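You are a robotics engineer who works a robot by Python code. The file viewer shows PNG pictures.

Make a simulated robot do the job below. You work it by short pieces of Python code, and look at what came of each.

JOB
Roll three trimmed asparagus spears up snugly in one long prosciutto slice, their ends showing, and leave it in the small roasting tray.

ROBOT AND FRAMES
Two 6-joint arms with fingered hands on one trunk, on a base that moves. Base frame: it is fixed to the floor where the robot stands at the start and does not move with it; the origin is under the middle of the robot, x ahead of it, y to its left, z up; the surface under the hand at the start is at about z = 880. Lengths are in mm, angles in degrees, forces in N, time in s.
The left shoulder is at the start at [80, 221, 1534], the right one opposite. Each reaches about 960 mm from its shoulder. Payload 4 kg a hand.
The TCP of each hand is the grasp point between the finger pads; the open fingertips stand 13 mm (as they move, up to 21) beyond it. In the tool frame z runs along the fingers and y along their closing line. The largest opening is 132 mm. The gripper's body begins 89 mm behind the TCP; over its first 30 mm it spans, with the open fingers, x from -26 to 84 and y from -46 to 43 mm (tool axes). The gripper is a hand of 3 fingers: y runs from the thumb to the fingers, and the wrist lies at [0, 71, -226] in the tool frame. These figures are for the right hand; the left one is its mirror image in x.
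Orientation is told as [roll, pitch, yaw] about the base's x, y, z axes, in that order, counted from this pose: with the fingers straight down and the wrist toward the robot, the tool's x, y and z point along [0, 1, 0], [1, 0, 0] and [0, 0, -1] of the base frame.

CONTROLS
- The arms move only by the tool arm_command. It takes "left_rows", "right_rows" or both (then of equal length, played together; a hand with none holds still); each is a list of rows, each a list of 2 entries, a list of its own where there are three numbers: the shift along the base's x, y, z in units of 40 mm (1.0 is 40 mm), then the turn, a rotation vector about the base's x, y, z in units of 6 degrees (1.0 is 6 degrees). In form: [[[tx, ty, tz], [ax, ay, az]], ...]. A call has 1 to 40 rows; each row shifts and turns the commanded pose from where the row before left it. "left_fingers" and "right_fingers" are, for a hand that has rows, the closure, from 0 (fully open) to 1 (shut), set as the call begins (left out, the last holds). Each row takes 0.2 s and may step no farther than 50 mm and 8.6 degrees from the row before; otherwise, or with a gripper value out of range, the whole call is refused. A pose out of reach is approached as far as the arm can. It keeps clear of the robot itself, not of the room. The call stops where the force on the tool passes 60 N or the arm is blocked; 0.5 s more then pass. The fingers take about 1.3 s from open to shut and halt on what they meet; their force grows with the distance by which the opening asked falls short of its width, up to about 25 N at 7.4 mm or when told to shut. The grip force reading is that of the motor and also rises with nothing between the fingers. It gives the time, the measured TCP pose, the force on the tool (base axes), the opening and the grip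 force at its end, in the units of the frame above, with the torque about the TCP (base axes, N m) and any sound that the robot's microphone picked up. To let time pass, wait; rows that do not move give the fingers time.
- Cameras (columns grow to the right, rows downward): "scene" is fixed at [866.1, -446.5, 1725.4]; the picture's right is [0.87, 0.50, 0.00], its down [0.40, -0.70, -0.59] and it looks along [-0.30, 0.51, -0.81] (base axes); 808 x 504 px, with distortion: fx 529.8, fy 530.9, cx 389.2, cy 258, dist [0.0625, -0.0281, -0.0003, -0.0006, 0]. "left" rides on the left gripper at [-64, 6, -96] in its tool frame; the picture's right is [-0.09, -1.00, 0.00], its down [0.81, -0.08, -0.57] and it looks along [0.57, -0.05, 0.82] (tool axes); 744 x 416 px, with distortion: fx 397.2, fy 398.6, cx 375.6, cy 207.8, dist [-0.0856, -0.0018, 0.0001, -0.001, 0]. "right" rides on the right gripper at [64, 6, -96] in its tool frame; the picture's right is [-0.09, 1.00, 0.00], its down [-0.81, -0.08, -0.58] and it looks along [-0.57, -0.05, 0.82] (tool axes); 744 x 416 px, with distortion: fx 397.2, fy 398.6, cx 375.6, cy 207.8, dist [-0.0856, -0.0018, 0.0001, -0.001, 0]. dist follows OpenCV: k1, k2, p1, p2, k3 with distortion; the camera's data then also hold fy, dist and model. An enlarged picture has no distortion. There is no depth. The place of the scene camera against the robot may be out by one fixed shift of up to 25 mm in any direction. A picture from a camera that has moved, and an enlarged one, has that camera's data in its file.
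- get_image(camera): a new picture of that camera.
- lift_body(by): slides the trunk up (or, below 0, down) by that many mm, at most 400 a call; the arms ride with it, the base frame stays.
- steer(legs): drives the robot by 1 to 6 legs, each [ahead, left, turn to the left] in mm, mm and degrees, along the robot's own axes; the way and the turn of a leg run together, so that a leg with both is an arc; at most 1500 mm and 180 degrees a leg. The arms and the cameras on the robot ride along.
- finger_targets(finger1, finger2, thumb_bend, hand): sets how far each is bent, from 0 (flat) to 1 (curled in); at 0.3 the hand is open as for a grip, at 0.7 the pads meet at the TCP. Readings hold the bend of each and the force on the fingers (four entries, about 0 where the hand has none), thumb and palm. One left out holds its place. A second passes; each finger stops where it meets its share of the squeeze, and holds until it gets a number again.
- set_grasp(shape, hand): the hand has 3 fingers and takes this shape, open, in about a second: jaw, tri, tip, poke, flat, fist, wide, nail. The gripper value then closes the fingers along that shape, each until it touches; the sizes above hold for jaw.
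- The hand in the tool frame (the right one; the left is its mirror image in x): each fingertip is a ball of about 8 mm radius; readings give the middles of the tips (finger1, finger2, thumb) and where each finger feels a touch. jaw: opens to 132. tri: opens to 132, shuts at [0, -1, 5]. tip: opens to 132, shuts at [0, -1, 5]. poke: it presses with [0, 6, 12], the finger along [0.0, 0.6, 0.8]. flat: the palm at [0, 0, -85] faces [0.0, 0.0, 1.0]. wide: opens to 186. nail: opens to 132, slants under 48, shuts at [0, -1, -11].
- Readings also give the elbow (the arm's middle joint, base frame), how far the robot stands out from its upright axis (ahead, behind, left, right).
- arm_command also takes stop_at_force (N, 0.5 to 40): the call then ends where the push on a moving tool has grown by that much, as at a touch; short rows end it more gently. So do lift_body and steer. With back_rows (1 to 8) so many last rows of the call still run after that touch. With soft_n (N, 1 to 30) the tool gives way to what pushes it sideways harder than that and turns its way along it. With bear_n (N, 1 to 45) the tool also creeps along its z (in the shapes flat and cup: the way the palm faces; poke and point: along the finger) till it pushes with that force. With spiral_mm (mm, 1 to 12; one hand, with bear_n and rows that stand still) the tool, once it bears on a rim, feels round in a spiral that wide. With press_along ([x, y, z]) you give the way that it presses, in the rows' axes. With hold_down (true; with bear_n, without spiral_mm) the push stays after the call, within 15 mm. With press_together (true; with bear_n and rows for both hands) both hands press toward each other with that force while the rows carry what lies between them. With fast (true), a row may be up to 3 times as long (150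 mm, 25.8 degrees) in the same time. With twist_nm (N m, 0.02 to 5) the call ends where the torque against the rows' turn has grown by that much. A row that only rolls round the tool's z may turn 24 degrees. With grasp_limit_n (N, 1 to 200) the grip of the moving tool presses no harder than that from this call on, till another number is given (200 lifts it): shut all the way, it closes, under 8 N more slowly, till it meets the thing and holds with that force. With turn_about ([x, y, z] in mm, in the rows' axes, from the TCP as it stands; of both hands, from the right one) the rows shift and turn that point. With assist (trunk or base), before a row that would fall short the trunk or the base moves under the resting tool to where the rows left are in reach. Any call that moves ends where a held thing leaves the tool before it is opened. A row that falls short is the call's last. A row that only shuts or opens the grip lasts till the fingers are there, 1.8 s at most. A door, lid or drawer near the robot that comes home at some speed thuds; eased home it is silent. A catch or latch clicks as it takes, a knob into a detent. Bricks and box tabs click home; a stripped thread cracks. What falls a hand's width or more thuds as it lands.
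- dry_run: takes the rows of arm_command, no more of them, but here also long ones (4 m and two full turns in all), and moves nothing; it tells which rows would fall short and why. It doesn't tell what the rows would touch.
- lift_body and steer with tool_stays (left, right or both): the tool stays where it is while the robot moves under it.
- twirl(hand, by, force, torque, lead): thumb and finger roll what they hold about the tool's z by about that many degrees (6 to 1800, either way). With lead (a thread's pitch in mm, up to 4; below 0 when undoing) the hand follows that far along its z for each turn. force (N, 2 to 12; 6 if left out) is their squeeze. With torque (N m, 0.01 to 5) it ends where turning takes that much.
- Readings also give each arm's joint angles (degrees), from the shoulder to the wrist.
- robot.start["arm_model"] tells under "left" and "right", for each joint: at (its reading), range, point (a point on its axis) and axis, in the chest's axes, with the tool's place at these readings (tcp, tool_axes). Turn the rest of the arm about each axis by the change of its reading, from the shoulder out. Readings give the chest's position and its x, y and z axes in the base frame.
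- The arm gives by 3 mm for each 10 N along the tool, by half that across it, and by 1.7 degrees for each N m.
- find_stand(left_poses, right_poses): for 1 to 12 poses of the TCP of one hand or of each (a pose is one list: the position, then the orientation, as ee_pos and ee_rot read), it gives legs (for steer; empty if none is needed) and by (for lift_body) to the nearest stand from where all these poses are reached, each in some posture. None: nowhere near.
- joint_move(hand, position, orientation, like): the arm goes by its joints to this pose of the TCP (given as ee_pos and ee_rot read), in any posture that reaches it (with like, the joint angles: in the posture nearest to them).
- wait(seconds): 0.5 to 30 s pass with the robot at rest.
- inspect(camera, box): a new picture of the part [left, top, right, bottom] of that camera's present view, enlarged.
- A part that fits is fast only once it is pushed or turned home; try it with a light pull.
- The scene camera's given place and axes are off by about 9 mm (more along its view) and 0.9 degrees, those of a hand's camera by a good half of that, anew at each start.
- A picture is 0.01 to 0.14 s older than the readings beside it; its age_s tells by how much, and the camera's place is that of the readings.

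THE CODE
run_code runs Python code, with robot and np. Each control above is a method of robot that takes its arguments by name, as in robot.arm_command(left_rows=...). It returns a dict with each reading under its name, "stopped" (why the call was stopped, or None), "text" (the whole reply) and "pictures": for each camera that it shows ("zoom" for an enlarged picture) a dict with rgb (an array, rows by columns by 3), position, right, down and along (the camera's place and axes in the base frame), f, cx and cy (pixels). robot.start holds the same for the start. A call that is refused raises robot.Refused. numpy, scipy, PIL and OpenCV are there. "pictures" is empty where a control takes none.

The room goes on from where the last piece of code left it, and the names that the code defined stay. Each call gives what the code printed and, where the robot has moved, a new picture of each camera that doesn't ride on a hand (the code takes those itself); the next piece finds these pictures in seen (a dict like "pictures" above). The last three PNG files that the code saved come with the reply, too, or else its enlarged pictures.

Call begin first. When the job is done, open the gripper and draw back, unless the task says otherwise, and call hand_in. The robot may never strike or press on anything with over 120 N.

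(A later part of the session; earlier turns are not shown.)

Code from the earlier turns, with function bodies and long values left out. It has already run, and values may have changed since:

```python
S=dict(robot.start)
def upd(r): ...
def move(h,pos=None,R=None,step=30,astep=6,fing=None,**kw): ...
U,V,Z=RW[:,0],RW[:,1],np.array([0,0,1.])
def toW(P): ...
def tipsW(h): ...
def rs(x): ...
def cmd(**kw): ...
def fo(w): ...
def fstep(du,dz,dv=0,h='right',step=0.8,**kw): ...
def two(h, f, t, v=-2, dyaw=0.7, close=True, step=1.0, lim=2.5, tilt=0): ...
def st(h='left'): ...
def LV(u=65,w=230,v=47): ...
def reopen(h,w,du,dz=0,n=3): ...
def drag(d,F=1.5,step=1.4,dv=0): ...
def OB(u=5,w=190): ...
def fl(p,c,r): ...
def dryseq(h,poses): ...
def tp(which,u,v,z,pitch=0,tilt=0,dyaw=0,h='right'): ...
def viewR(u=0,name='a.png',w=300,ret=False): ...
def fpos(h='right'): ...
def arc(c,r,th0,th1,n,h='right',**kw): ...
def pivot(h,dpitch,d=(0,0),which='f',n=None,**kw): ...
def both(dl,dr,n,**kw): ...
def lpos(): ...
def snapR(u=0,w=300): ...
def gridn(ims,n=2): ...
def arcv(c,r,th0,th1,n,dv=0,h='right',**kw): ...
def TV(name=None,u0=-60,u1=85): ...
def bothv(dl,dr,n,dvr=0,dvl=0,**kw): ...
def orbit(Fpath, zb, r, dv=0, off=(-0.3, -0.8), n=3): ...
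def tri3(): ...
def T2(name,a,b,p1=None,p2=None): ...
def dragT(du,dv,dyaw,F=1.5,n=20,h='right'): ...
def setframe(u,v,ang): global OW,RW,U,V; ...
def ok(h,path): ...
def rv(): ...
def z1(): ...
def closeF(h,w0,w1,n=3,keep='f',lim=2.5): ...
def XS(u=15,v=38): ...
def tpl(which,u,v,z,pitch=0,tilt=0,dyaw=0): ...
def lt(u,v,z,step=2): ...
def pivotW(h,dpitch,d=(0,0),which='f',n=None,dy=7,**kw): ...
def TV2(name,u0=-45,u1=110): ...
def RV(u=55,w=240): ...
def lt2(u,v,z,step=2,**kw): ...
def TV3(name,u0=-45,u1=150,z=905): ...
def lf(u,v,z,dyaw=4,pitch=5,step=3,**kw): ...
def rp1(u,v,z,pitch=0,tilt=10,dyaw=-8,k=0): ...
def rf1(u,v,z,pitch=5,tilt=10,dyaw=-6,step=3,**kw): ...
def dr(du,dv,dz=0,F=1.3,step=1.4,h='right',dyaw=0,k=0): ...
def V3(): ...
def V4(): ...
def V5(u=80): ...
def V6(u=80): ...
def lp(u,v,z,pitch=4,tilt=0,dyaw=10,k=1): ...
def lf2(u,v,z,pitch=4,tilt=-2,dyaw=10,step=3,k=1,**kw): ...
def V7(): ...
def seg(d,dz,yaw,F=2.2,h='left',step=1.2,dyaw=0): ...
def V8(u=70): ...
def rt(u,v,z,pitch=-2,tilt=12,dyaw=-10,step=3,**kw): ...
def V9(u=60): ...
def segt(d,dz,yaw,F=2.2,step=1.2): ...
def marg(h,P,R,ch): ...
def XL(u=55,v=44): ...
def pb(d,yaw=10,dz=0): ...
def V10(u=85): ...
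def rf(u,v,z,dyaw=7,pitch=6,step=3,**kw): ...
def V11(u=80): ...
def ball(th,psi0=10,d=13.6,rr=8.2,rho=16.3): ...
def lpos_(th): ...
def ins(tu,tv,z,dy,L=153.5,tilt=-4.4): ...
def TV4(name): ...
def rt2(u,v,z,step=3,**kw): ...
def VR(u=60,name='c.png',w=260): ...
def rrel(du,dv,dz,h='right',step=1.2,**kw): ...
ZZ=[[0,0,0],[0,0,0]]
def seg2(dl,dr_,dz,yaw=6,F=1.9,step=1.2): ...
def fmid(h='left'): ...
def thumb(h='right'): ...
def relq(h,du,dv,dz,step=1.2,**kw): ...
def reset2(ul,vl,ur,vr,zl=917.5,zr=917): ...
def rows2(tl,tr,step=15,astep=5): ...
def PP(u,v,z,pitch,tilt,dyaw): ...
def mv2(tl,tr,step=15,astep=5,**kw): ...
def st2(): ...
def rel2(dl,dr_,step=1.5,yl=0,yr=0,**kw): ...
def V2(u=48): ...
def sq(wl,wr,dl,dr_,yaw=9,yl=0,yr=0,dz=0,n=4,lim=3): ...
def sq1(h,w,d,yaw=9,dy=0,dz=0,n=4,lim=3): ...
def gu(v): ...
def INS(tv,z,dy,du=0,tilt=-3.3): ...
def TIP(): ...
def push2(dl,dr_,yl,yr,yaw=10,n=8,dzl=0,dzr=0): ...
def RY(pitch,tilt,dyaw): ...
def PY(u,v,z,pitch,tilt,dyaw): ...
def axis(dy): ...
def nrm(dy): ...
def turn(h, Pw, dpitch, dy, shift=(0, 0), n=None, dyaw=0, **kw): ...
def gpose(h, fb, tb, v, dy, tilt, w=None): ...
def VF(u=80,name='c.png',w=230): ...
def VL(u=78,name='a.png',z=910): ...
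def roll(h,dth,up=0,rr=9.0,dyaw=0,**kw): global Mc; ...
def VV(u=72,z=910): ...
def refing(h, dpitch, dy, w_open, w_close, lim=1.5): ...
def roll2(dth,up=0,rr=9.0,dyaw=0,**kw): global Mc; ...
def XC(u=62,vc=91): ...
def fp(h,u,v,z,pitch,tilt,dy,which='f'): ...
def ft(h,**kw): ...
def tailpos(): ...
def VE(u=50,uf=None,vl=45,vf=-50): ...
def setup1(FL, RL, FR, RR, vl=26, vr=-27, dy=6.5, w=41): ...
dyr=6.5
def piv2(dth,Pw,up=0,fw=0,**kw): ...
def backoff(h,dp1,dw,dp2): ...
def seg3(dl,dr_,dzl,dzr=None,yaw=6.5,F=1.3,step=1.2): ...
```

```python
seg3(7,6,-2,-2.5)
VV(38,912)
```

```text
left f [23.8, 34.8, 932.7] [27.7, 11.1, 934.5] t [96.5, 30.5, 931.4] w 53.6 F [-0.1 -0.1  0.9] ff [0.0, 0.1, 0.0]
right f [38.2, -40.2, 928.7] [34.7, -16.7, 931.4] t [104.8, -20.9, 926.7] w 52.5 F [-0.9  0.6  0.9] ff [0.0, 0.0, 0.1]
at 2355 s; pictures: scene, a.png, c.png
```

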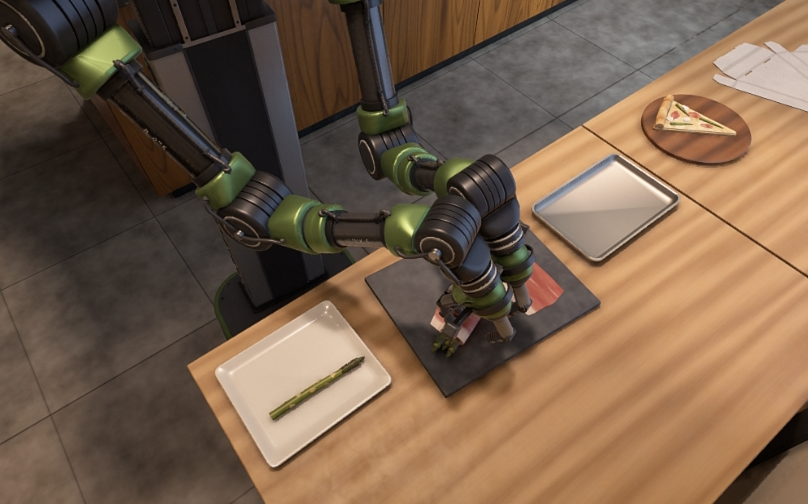

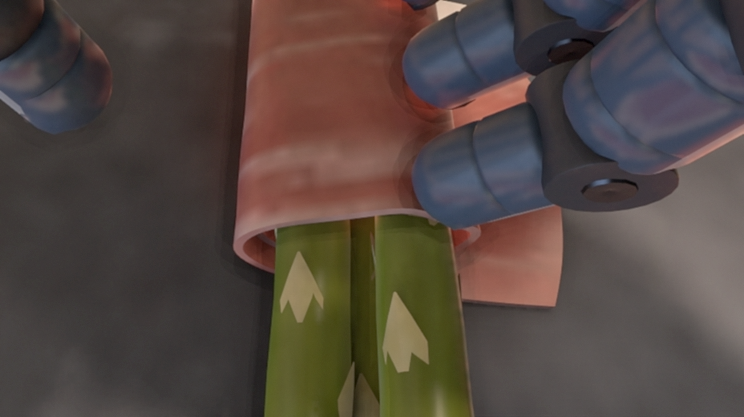

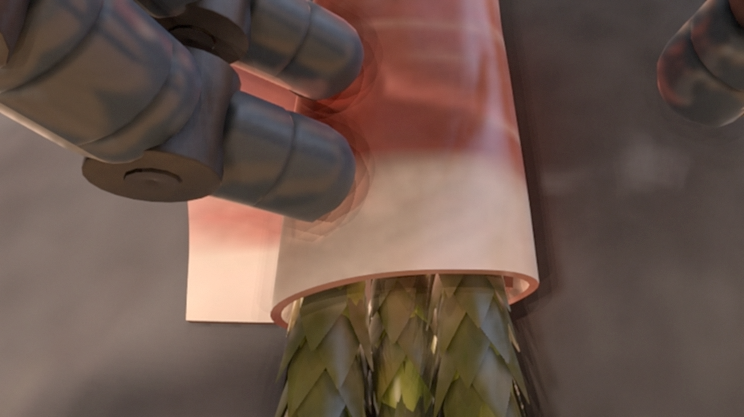

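```python
seg3(5,5,-4,-4,F=1.4)
VV(34,912)
```

```text
left f [20.1, 34.6, 929.2] [22.5, 10.6, 931.7] t [91.4, 30.0, 928.6] w 53.3 F [-0.4  0.   0.2] ff [0.1, 0.0, 0.1]
right f [32.4, -39.6, 928.2] [28.9, -16.1, 930.9] t [98.9, -20.3, 926.2] w 52.5 F [-0.6 -0.7  0.8] ff [0.0, 0.0, 0.0]
at 2357 s; pictures: scene, a.png, c.png
```

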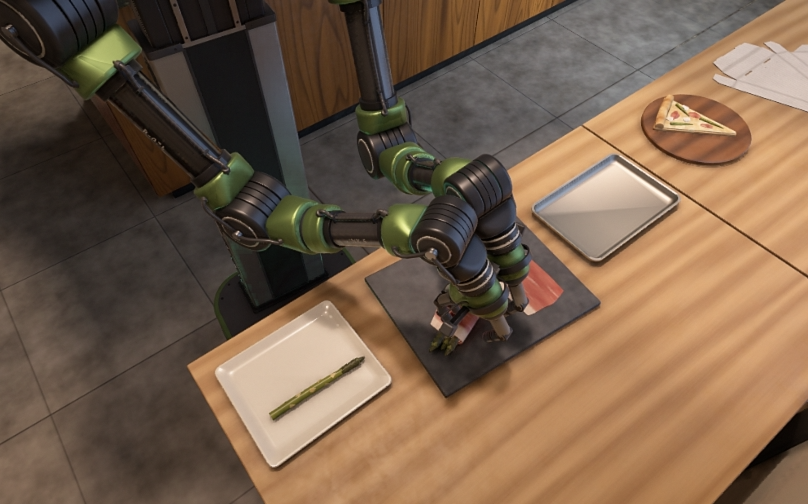

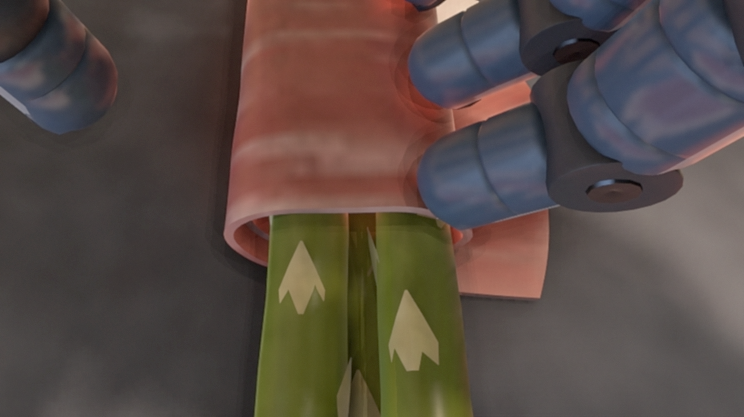

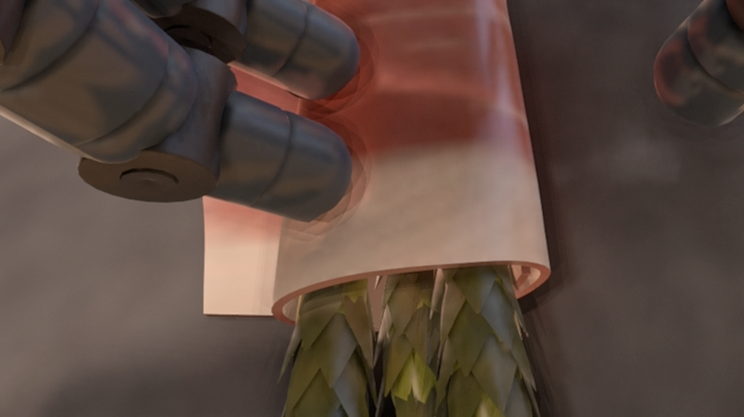

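```python
seg3(3,3.5,-4,-4,F=1.5,step=0.7)
VV(32,912)
```

```text
left f [17.8, 33.8, 923.2] [20.3, 9.8, 925.7] t [89.1, 29.3, 922.6] w 53.1 F [-0.1 -0.4 -0.4] ff [0.0, 0.0, 0.0]
right f [28.8, -40.5, 923.8] [25.3, -17.1, 926.5] t [95.4, -21.3, 921.8] w 52.5 F [ 0.6 -0.2  0.1] ff [0.0, 0.0, 0.0]
at 2358 s; pictures: scene, a.png, c.png
```

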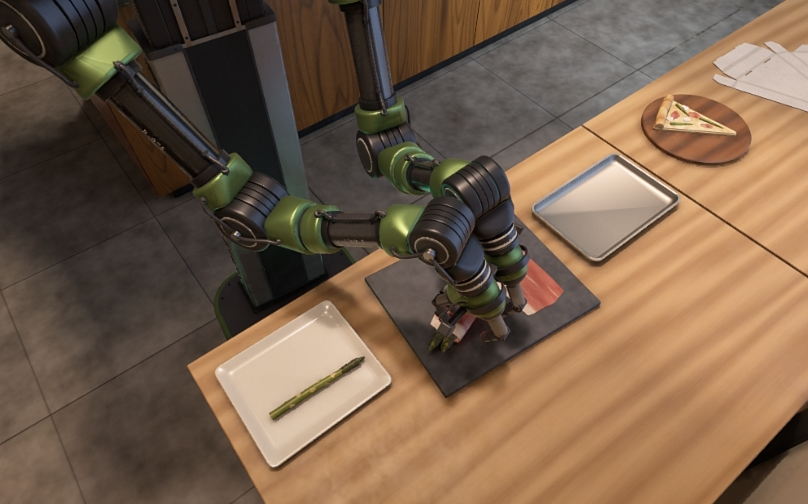

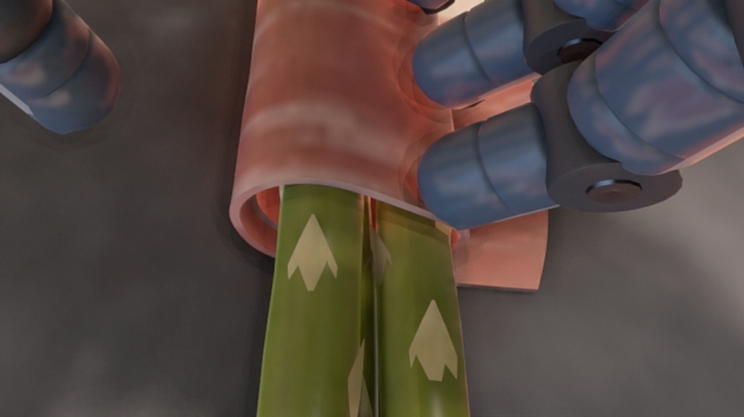

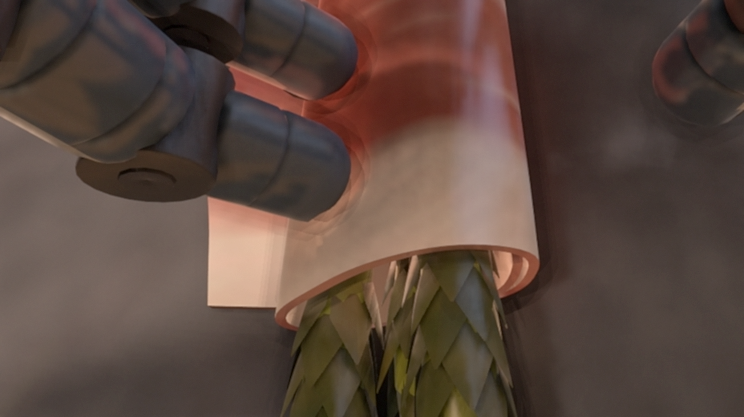

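```python
seg3(2,2.5,-3,-3,F=1.5,step=0.5)
VV(30,912)
```

```text
left f [14.9, 33.4, 917.2] [17.4, 9.4, 919.7] t [86.3, 28.8, 916.6] w 53.2 F [-0.9 -0.9  1.9] ff [0.0, 0.0, 0.1]
right f [26.0, -40.3, 918.0] [23.4, -17.1, 920.7] t [93.4, -21.3, 915.8] w 52.8 F [-0.4  0.5  3.8] ff [0.0, 0.0, 0.0]
at 2360 s; pictures: scene, a.png, c.png
```

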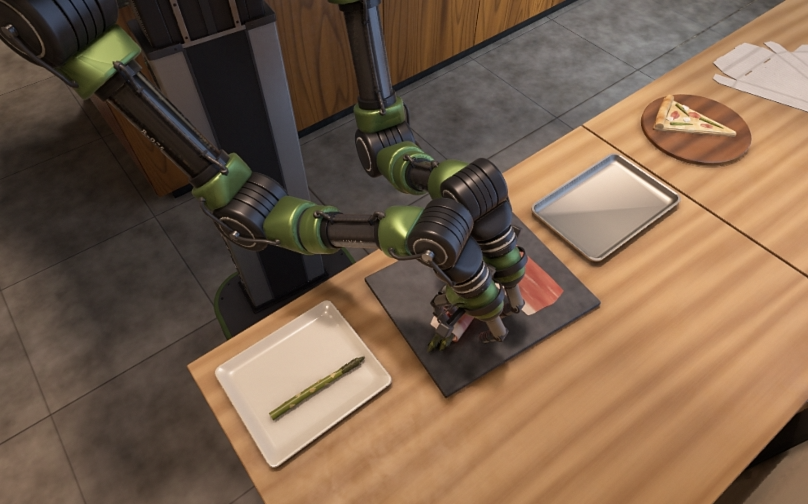

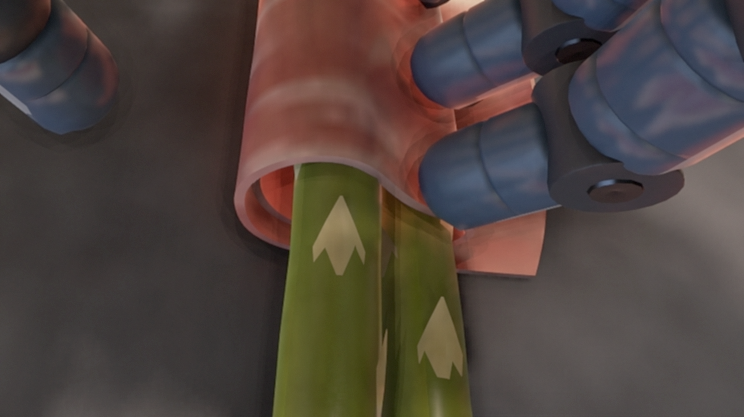

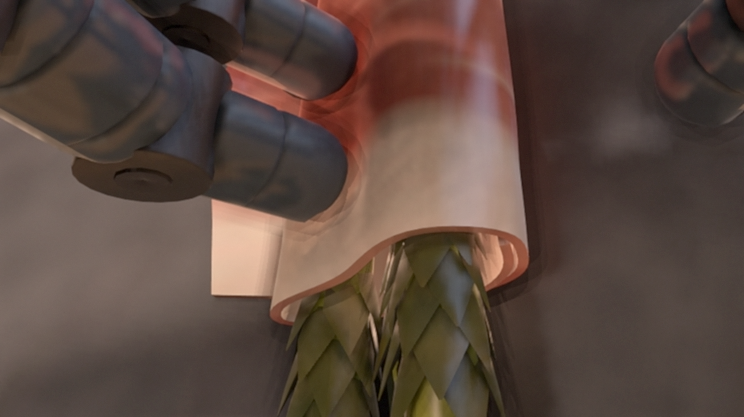

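```python
cmd(left_rows=[ZZ]*4,right_rows=[ZZ]*4,bear_n=1.5,press_along=[0,0,-1]); st2(); print(S['left_bend'],S['right_bend'])
ft('left',thumb_bend=0.72); ft('right',thumb_bend=0.72)
upd(robot.wait(seconds=2)); st2(); print(S['left_bend'],S['right_bend'])
VV(32,912)
```

```text
left f [15.2, 33.5, 916.5] [17.5, 9.3, 919.5] t [86.4, 28.8, 916.2] w 52.4 F [-1.   0.1  1.8] ff [0.0, 0.1, 0.0]
right f [26.4, -41.1, 917.6] [23.7, -17.9, 920.3] t [93.8, -22.0, 915.4] w 53.1 F [-0.8  0.   2.4] ff [0.0, 0.0, 0.0]
[0.54, 0.54, 0.54] [0.54, 0.54, 0.54]
left thumb [ 76.   28.3 914.3] fing [ 16.5  21.3 918. ] w 46.5 gf 0.1 F [0.4 0.1 1.6] ff [0.0, 0.1, 0.0]
[0.54, 0.54, 0.62] [[-12.3, 34.0, 5.9], [12.1, 34.6, 5.2], [-0.3, -25.8, 6.0]]
right thumb [ 84.5 -23.  913.8] fing [ 24.8 -29.4 918.7] w 45.7 gf 0.1 F [-0.8  0.9  0.4] ff [0.1, 0.0, 0.1]
[0.54, 0.54, 0.62] [[11.4, 34.6, 5.0], [-11.9, 34.4, 4.5], [0.2, -25.7, 6.3]]
left f [15.3, 33.4, 916.5] [17.6, 9.3, 919.5] t [56.6, 26.2, 917.2] w 27.0 F [-0.9 -0.3  1.6] ff [0.1, 0.1, 0.0]
right f [26.1, -40.9, 917.4] [23.8, -17.8, 919.9] t [66.4, -24.5, 918.2] w 27.0 F [-1.6  1.1  1.2] ff [0.0, 0.0, 0.1]
[0.54, 0.54, 0.71] [0.54, 0.54, 0.72]
at 2366 s; pictures: scene, a.png, c.png
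```

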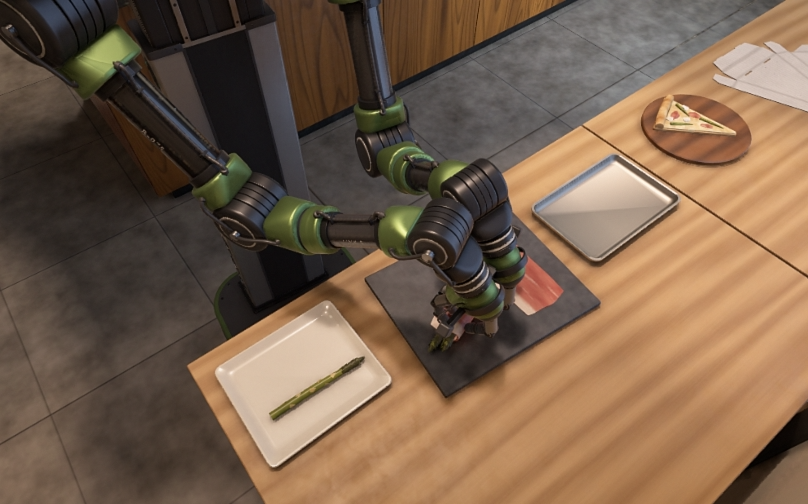

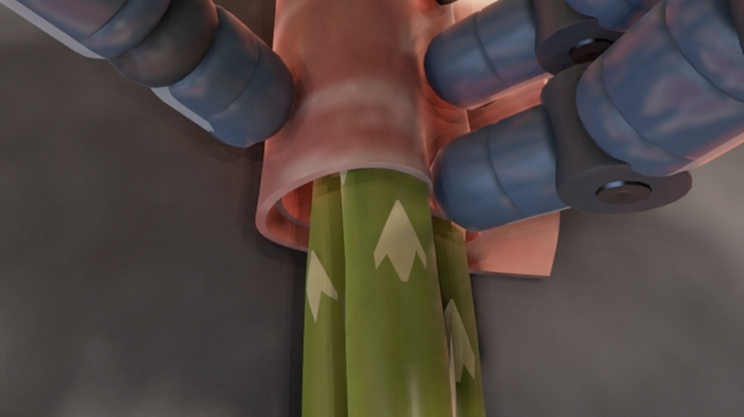

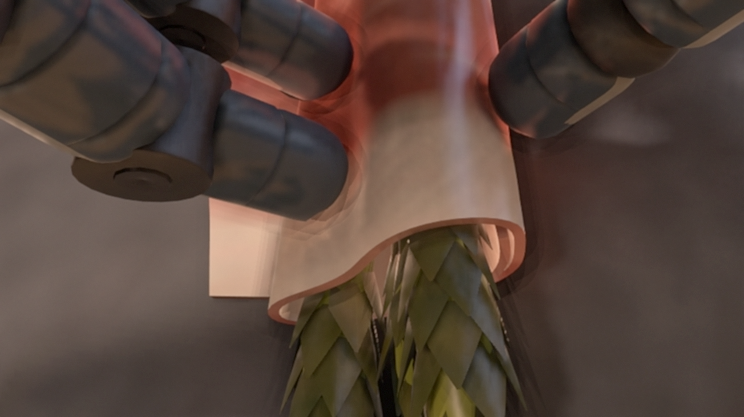

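```python
ft('right',thumb_bend=0.775); ft('left',thumb_bend=0.74)
upd(robot.wait(seconds=1.0)); st2(); print(S['left_bend'],S['right_bend'])
VV(32,912)
```

```text
right thumb [ 59.1 -26.1 923.6] fing [ 23.5 -29.4 920. ] w 21.6 gf 0.1 F [-0.3  0.4  0.6] ff [0.1, 0.1, 0.0]
[0.54, 0.54, 0.76] [[11.4, 34.6, 5.0], [-12.2, 35.1, 4.7], [-0.2, -0.7, -0.7]]
left thumb [ 54.4  25.4 919.9] fing [ 16.4  21.3 917.8] w 24.9 gf 0.0 F [-0.4  0.2  1.8] ff [0.0, 0.0, 0.0]
[0.54, 0.54, 0.74] [[-12.3, 34.0, 5.9], [12.1, 34.6, 5.2], [0.5, -3.8, 1.4]]
left f [15.2, 33.4, 916.4] [17.5, 9.2, 919.4] t [53.5, 26.0, 921.1] w 25.0 F [-1.   0.1  1. ] ff [0.0, 0.1, 0.1]
right f [24.9, -41.1, 918.8] [21.9, -17.8, 921.2] t [57.9, -26.6, 923.0] w 21.5 F [0.6 1.4 0.8] ff [0.1, 0.0, 0.0]
[0.54, 0.54, 0.74] [0.54, 0.54, 0.76]
at 2369 s; pictures: scene, a.png, c.png
```

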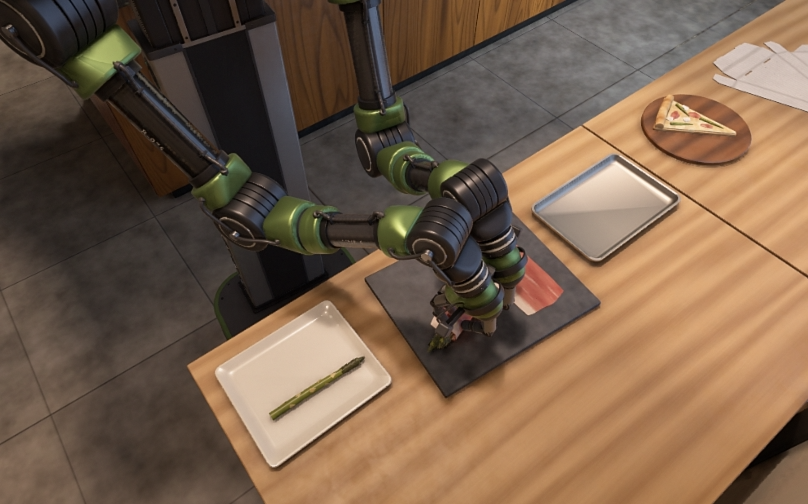

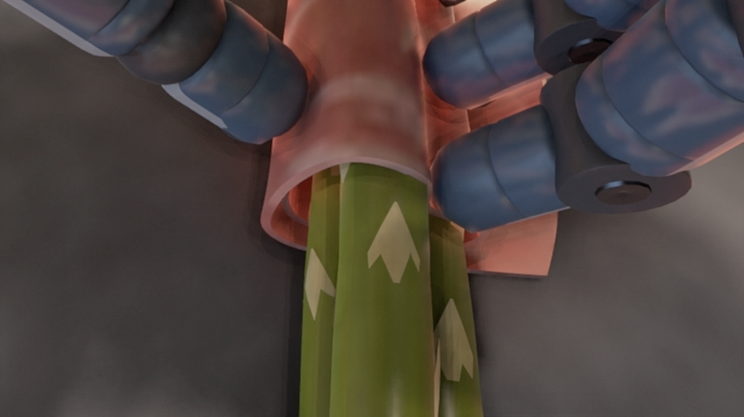

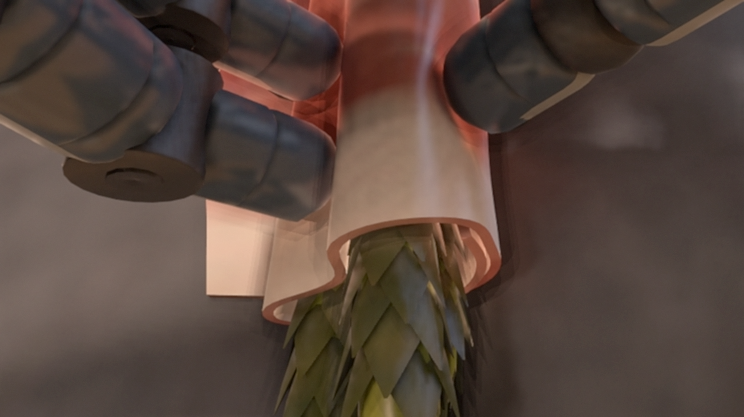

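```python
rel2((-1,0,1.5),(-4,-0.4,1),step=0.8); st2()
VV(32,912)
```

```text
left f [14.7, 34.6, 918.3] [16.4, 11.1, 921.5] t [52.9, 27.2, 923.0] w 24.5 F [-0.8  0.2  0.4] ff [0.1, 0.0, 0.1]
right f [21.8, -41.3, 919.6] [18.8, -18.0, 922.0] t [54.8, -26.7, 923.8] w 21.5 F [-0.6 -0.  -0.5] ff [0.0, 0.0, 0.0]
at 2371 s; pictures: scene, a.png, c.png
```

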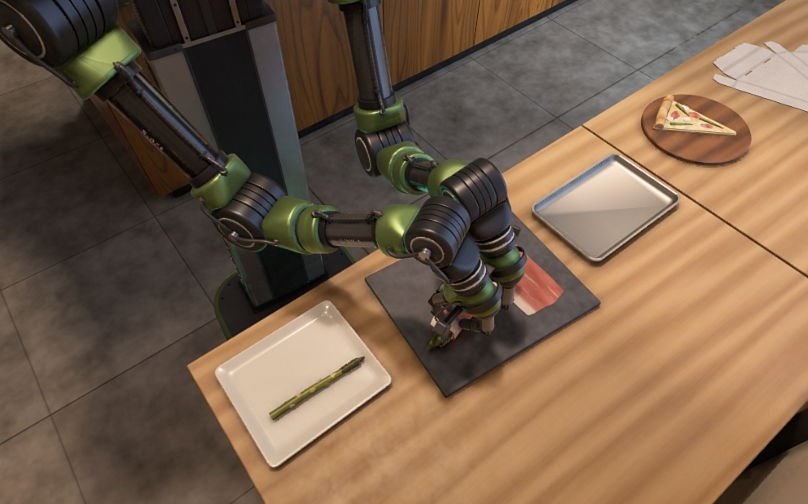

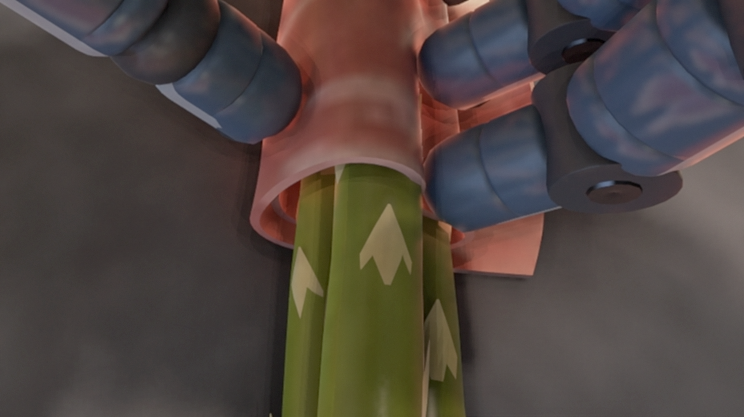

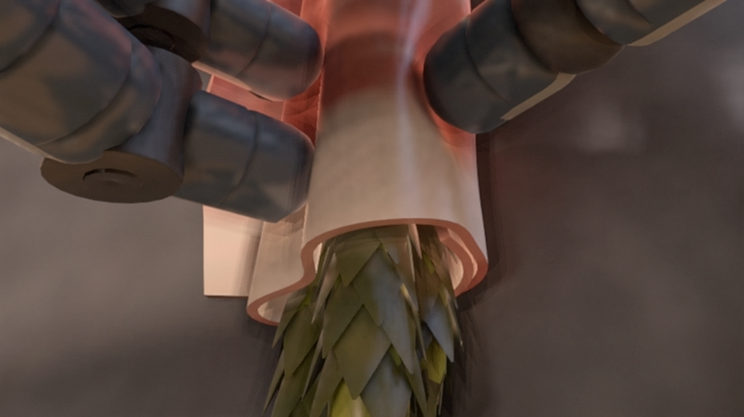

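```python
rel2((-2,0,3),(-2,0,3),n=4,left_fingers=fo(45),right_fingers=fo(45))
rel2((0,0,25),(0,0,25),step=5); st2()
def observe():
    mv2(PP(35,70,975,0,-15,9),PP(45,-75,975,0,15,0),left_fingers=0,right_fingers=0)
    mv2(PP(30,160,975,0,-42,9),PP(45,-155,975,-6,40,-4))
    mv2(PP(30,160,930,0,-42,9),PP(45,-155,936,-6,40,-4))
observe()
VE(30)
```

```text
left f [15.0, 34.7, 946.8] [18.3, 10.8, 947.7] t [76.9, 29.6, 944.7] w 45.1 F [0.  0.  0.7] ff [0.1, 0.0, 0.0]
right f [22.9, -42.1, 947.7] [20.8, -17.9, 949.2] t [84.2, -23.2, 946.1] w 46.2 F [ 0.8 -0.  -0.2] ff [0.1, 0.0, 0.0]
at 2379 s; pictures: scene, a.png, b.png, c.png
```

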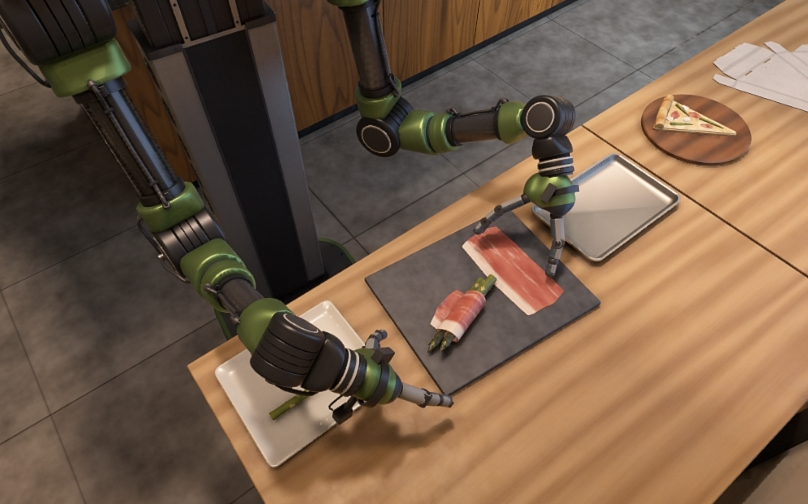

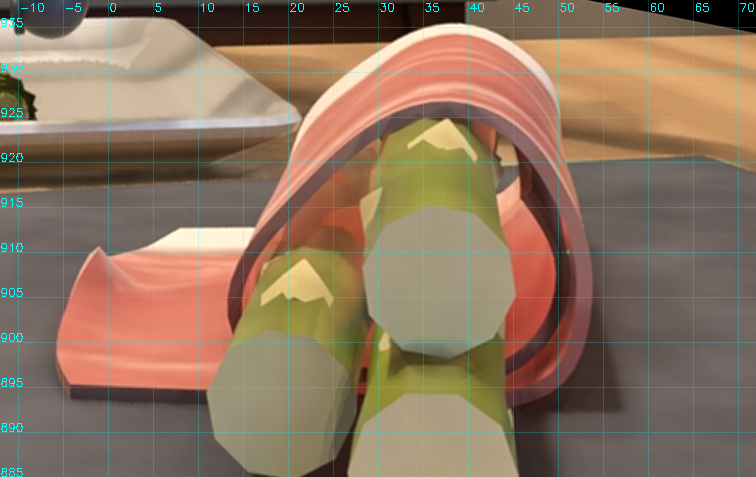

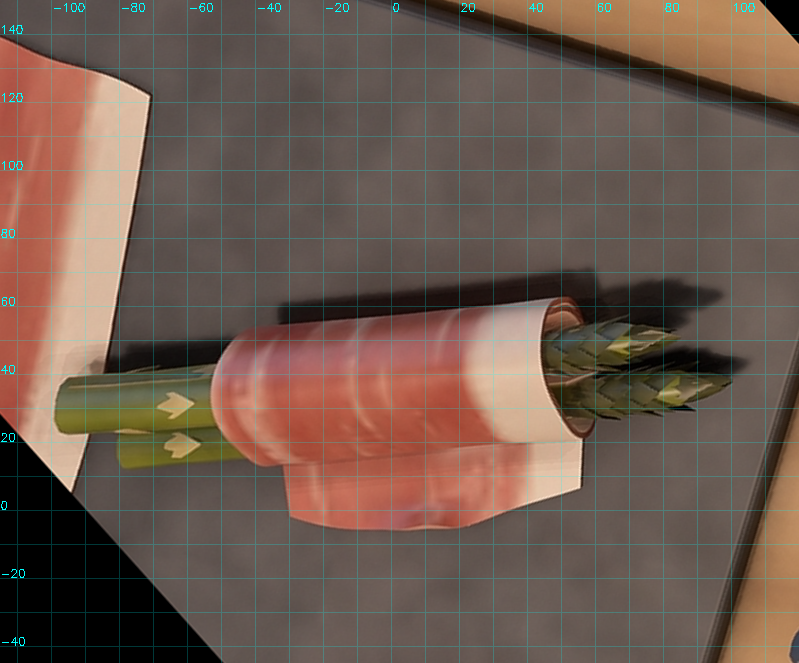

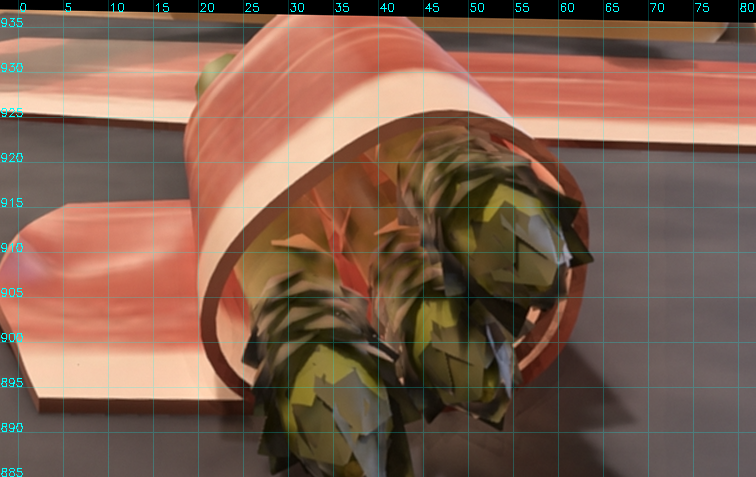

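```python
def setup3(FL,FR,el=19.5,d=63,vl=26,vr=-27,dy=6.5,zf=905.3):
    c,s=np.cos(np.radians(el)),np.sin(np.radians(el))
    PL,RL_,p1=gpose('left',(FL,zf),(FL+d*c,zf+d*s),vl,dy,-4); PR,RR_,p2=gpose('right',(FR,zf),(FR+d*c,zf+d*s),vr,dy,6)
    print(toW(PL).round(1),round(p1,1),toW(PR).round(1),round(p2,1))
    mv2((PL+Z*55+V*22,RL_),(PR+Z*55-V*22,RR_),step=15); mv2((PL+Z*30,RL_),(PR+Z*30,RR_),step=5,stop_at_force=3); mv2((PL+Z*12,RL_),(PR+Z*12,RR_),step=3,stop_at_force=2.5)
    st2()
mv2(PP(30,160,978,0,-42,9),PP(45,-155,978,-6,40,-4),left_fingers=fo(45),right_fingers=fo(45))
mv2(PP(35,75,978,-8,-15,8),PP(42,-78,978,-8,15,3))
print(S['left_fingertips'],S['right_fingertips'])
setup3(5.0,11.0)
VV(30,910)
```

```text
[[-12.1, 30.7, 4.5], [11.8, 31.2, 5.2], [0.3, -31.6, 3.8]] [[12.4, 30.6, 4.9], [-12.0, 30.5, 5.9], [0.2, -31.1, 3.7]]
[ 32.8  26.1 920.2] -16.8 [ 38.8 -27.7 920.1] -18.7
left f [4.4, 34.2, 919.5] [6.4, 10.4, 920.3] t [64.4, 29.1, 939.4] w 45.5 F [-1.1 -0.7  0.2] ff [0.0, 0.0, 0.0]
right f [12.0, -42.2, 917.9] [9.0, -18.0, 919.4] t [68.1, -24.0, 939.9] w 45.5 F [-0.6  0.9 -0.1] ff [0.0, 0.0, 0.0]
at 2388 s; pictures: scene, a.png, c.png
```

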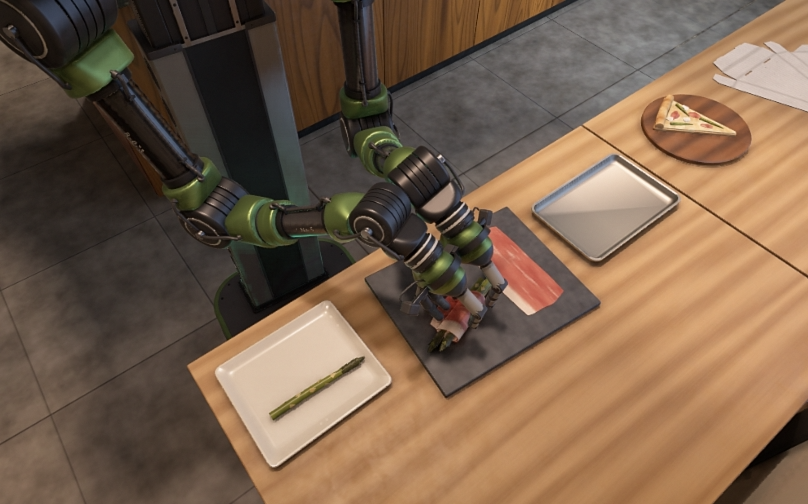

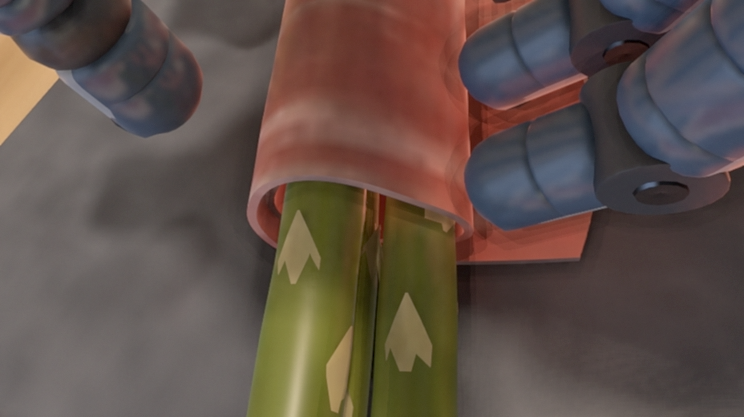

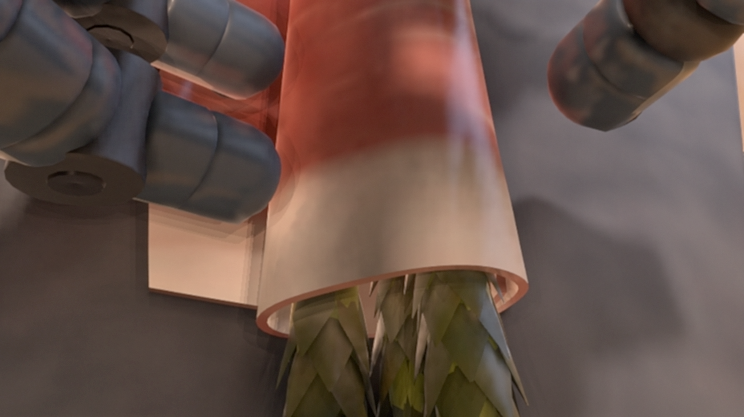

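```python
zl=tipsW('left')[:2,2].min(); zr=tipsW('right')[:2,2].min()
rel2((0,0,905.3-zl),(0,0,905.3-zr),step=1.3,stop_at_force=2.5); st2(); print(S['left_bend'],S['right_bend'])
VV(30,910)
```

```text
left f [5.1, 34.4, 904.7] [7.2, 10.6, 905.6] t [65.2, 29.3, 924.6] w 45.5 F [-0.3 -0.5 -1. ] ff [0.0, 0.0, 0.0]
right f [13.3, -41.5, 907.3] [10.3, -17.3, 908.8] t [69.4, -23.4, 929.3] w 45.5 F [-0.3  0.5  0.7] ff [0.1, 0.1, 0.0]
[0.56, 0.56, 0.56] [0.56, 0.56, 0.56]
at 2391 s; pictures: scene, a.png, c.png
```

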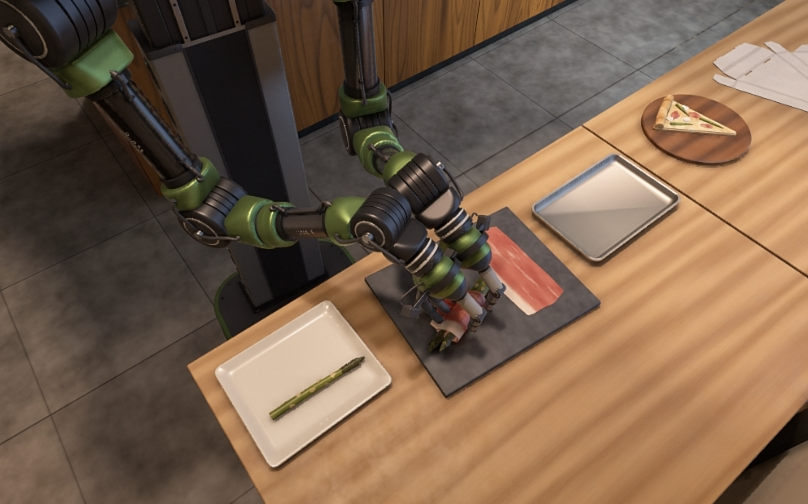

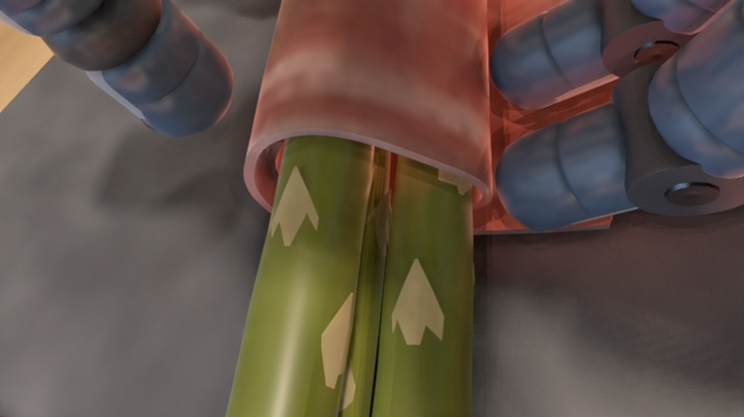

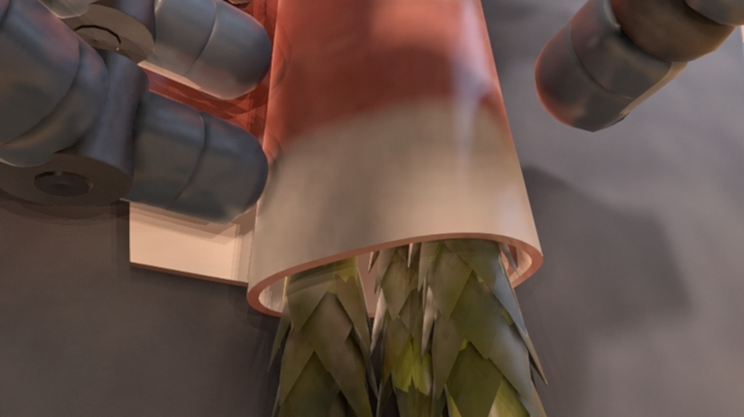

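```python
rel2((0.8,0,0.2),(0,0,-2.3),step=1.2)
ft('right',thumb_bend=0.69); ft('left',thumb_bend=0.69)
upd(robot.wait(seconds=2)); st2(); print(S['left_bend'],S['right_bend'])
VV(28,910)
```

```text
right thumb [ 62.6 -24.1 919.9] fing [ 13.1 -29.4 903.9] w 39.5 gf 0.0 F [-0.1  0.1  0.1] ff [0.0, 0.1, 0.0]
[0.56, 0.56, 0.64] [[12.4, 30.6, 4.9], [-12.0, 30.5, 5.9], [0.4, -21.7, 6.1]]
left thumb [ 56.4  27.8 919.1] fing [  6.3  22.2 905.2] w 38.9 gf 0.1 F [-0.8 -1.  -0.4] ff [0.0, 0.0, 0.1]
[0.56, 0.56, 0.64] [[-12.1, 30.7, 4.5], [11.8, 31.2, 5.2], [0.1, -21.3, 6.4]]
left f [5.0, 33.6, 904.6] [7.0, 10.7, 905.9] t [49.0, 26.9, 918.8] w 32.2 F [0.8 0.7 0.2] ff [0.0, 0.1, 0.0]
right f [13.4, -41.1, 903.4] [11.5, -17.3, 904.8] t [53.0, -24.7, 918.3] w 29.6 F [-0.2  1.1  1.4] ff [0.0, 0.0, 0.1]
[0.56, 0.55, 0.68] [0.56, 0.56, 0.69]
at 2397 s; pictures: scene, a.png, c.png
```

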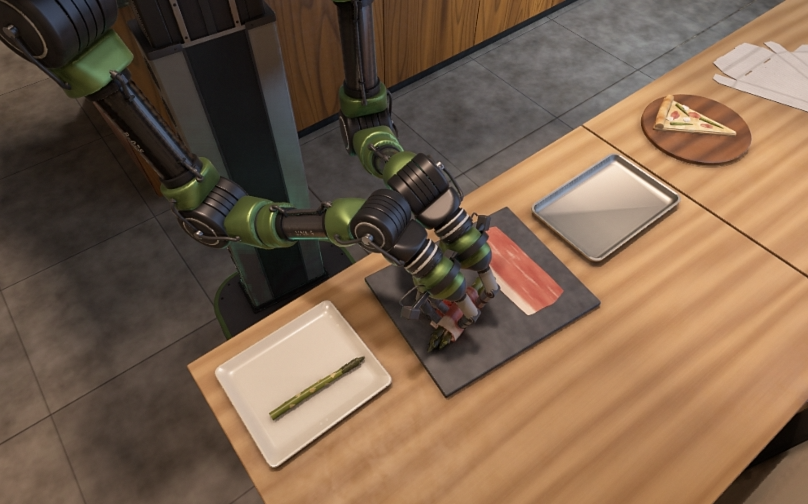

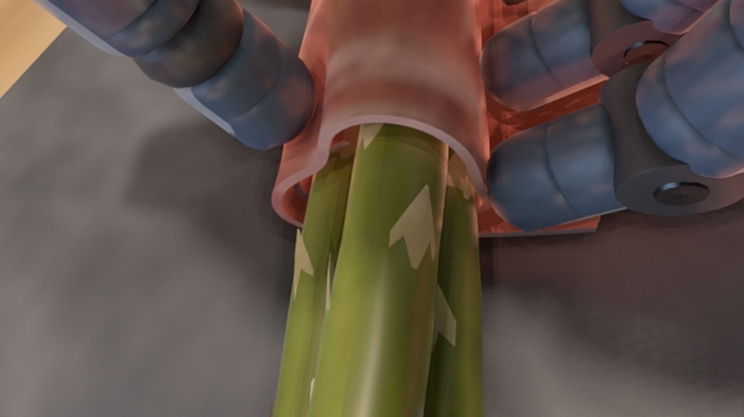

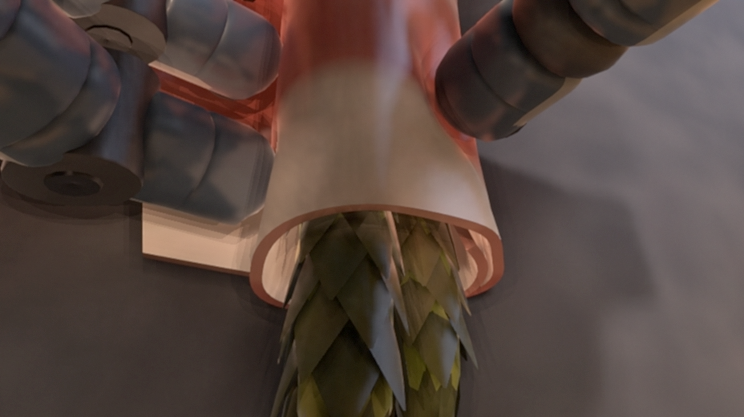

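```python
rel2((0,0,0.3),(0,0,1.3),step=1.2)
piv2(3.5,(9,0,905))
ft('left',thumb_bend=0.74); ft('right',thumb_bend=0.73)
upd(robot.wait(seconds=1.5)); st2(); print(S['left_bend'],S['right_bend'])
VV(26,910)
```

```text
left f [6.3, 32.4, 903.4] [8.2, 9.5, 904.6] t [48.9, 25.8, 920.2] w 31.5 F [-0.   0.6  0.2] ff [0.0, 0.1, 0.0]
right f [12.7, -41.6, 905.2] [10.7, -17.7, 906.5] t [49.9, -25.3, 923.7] w 28.6 F [ 0.  -0.1  0.6] ff [0.0, 0.1, 0.0]
0.0 0.1 [0.55, 0.55, 0.69] [0.56, 0.56, 0.69]
left thumb [ 47.   25.1 920.5] fing [  6.6  21.4 904. ] w 29.6 gf 0.0 F [ 0.4 -0.2 -0.1] ff [0.0, 0.0, 0.0]
[0.55, 0.55, 0.68] [[-12.6, 32.8, 5.2], [11.3, 31.7, 5.1], [0.6, -11.5, 3.9]]
right thumb [ 45.3 -26.5 922.3] fing [ 10.7 -29.4 906.1] w 23.8 gf 0.1 F [0.1 0.  0.3] ff [0.0, 0.0, 0.0]
[0.56, 0.56, 0.72] [[11.9, 31.6, 4.5], [-12.5, 31.9, 5.2], [0.5, -6.5, 3.0]]
left f [2.7, 34.5, 904.1] [5.9, 9.9, 905.1] t [41.0, 26.4, 921.4] w 27.7 F [1.3 1.3 2.4] ff [0.0, 0.0, 0.0]
right f [12.4, -41.4, 905.4] [8.8, -17.3, 906.9] t [43.3, -26.5, 923.1] w 23.7 F [ 0.2 -0.2  0.6] ff [0.0, 0.1, 0.0]
[0.55, 0.55, 0.69] [0.56, 0.56, 0.72]
at 2402 s; pictures: scene, a.png, c.png
```

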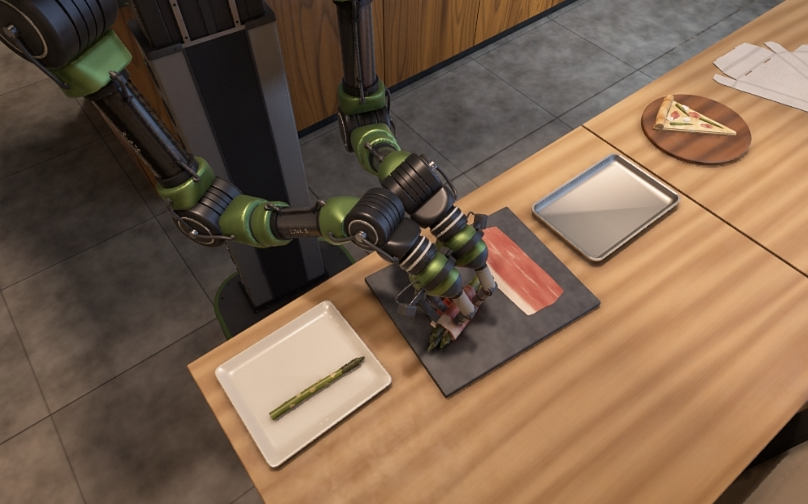

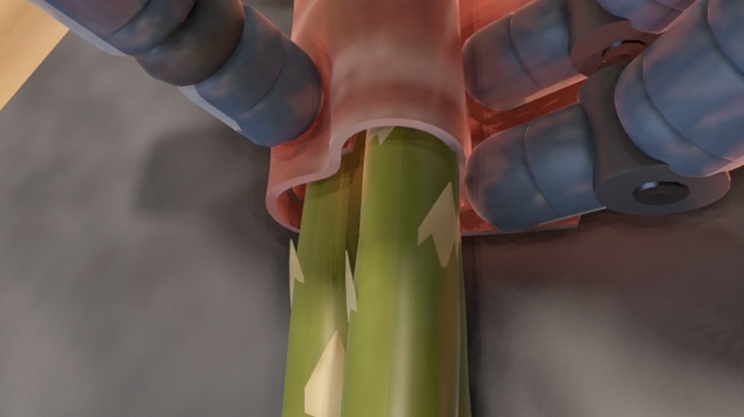

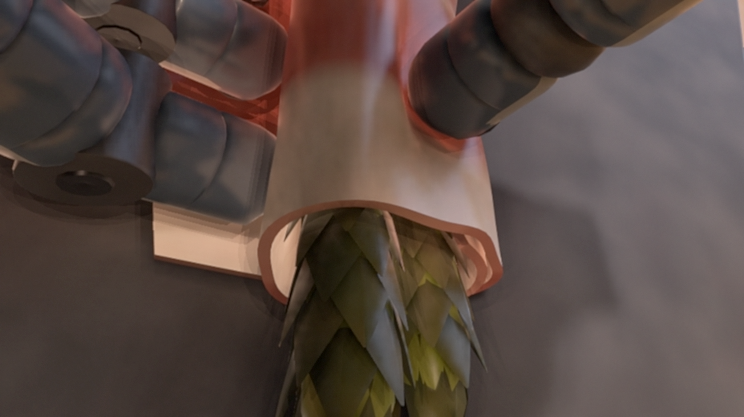

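```python
turn('left',(5,22,905),-3,dyr,shift=(0,1.0))
upd(robot.wait(seconds=1.5)); st2(); print(S['left_bend'],S['right_bend'])
VV(24,910)
```

```text
left f [3.7, 33.9, 904.7] [6.8, 9.3, 905.8] t [37.7, 25.9, 923.2] w 24.5 F [0.5 0.  1. ] ff [0.1, 0.0, 0.0]
right f [12.4, -41.4, 905.4] [8.8, -17.3, 906.9] t [43.3, -26.5, 923.1] w 23.7 F [-1.1 -0.3  0.7] ff [0.0, 0.0, 0.1]
[0.55, 0.55, 0.73] [0.56, 0.56, 0.72]
at 2404 s; pictures: scene, a.png, c.png
```

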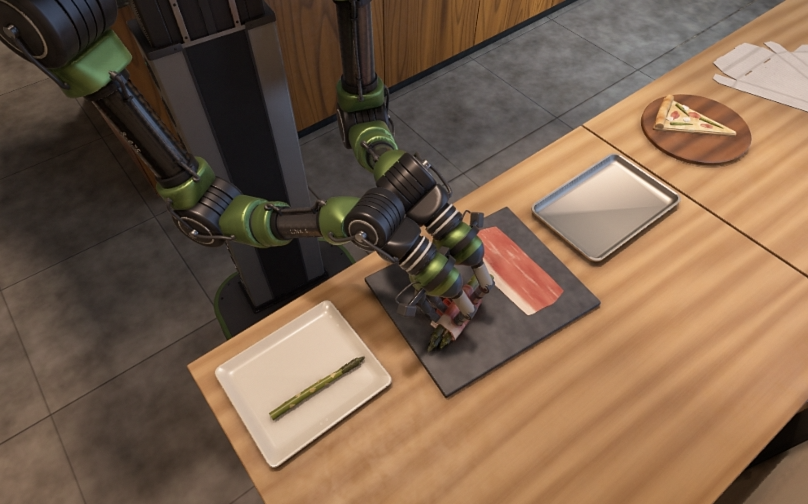

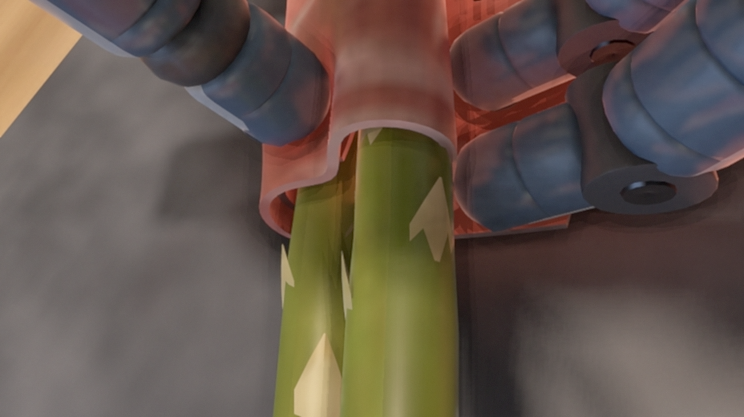

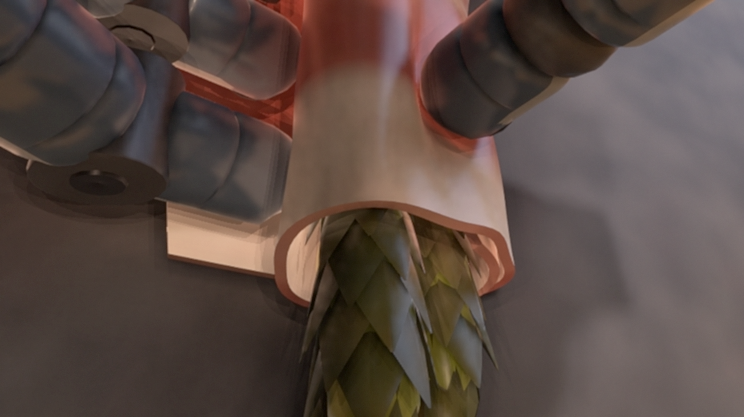

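```python
backoff('left',6,4,6); backoff('right',6,4,4)
rel2((-3,-0.3,0.5),(-2,-0.2,0.5),step=0.8)
st2(); print(S['left_bend'],S['right_bend'])
VV(22,910)
```

```text
left thumb [ 38.   25.5 922.2] fing [ -0.6  20.1 909.6] w 28.2 gf 0.0 F [0.9 0.3 0.7] ff [0.1, 0.0, 0.1]
right thumb [ 41.4 -26.2 922.5] fing [  3.  -30.6 910.9] w 26.7 gf 0.0 F [ 0.1 -0.2  0.4] ff [0.0, 0.0, 0.1]
left f [-5.7, 31.5, 910.2] [-3.0, 7.3, 911.7] t [34.0, 23.9, 922.7] w 27.7 F [0.2 0.1 0.6] ff [0.0, 0.1, 0.0]
right f [4.1, -42.1, 909.8] [-0.2, -18.6, 912.5] t [40.5, -25.9, 922.8] w 26.7 F [-0.1  0.1  0.5] ff [0.1, 0.0, 0.1]
[0.52, 0.52, 0.74] [0.53, 0.52, 0.73]
at 2412 s; pictures: scene, a.png, c.png
```

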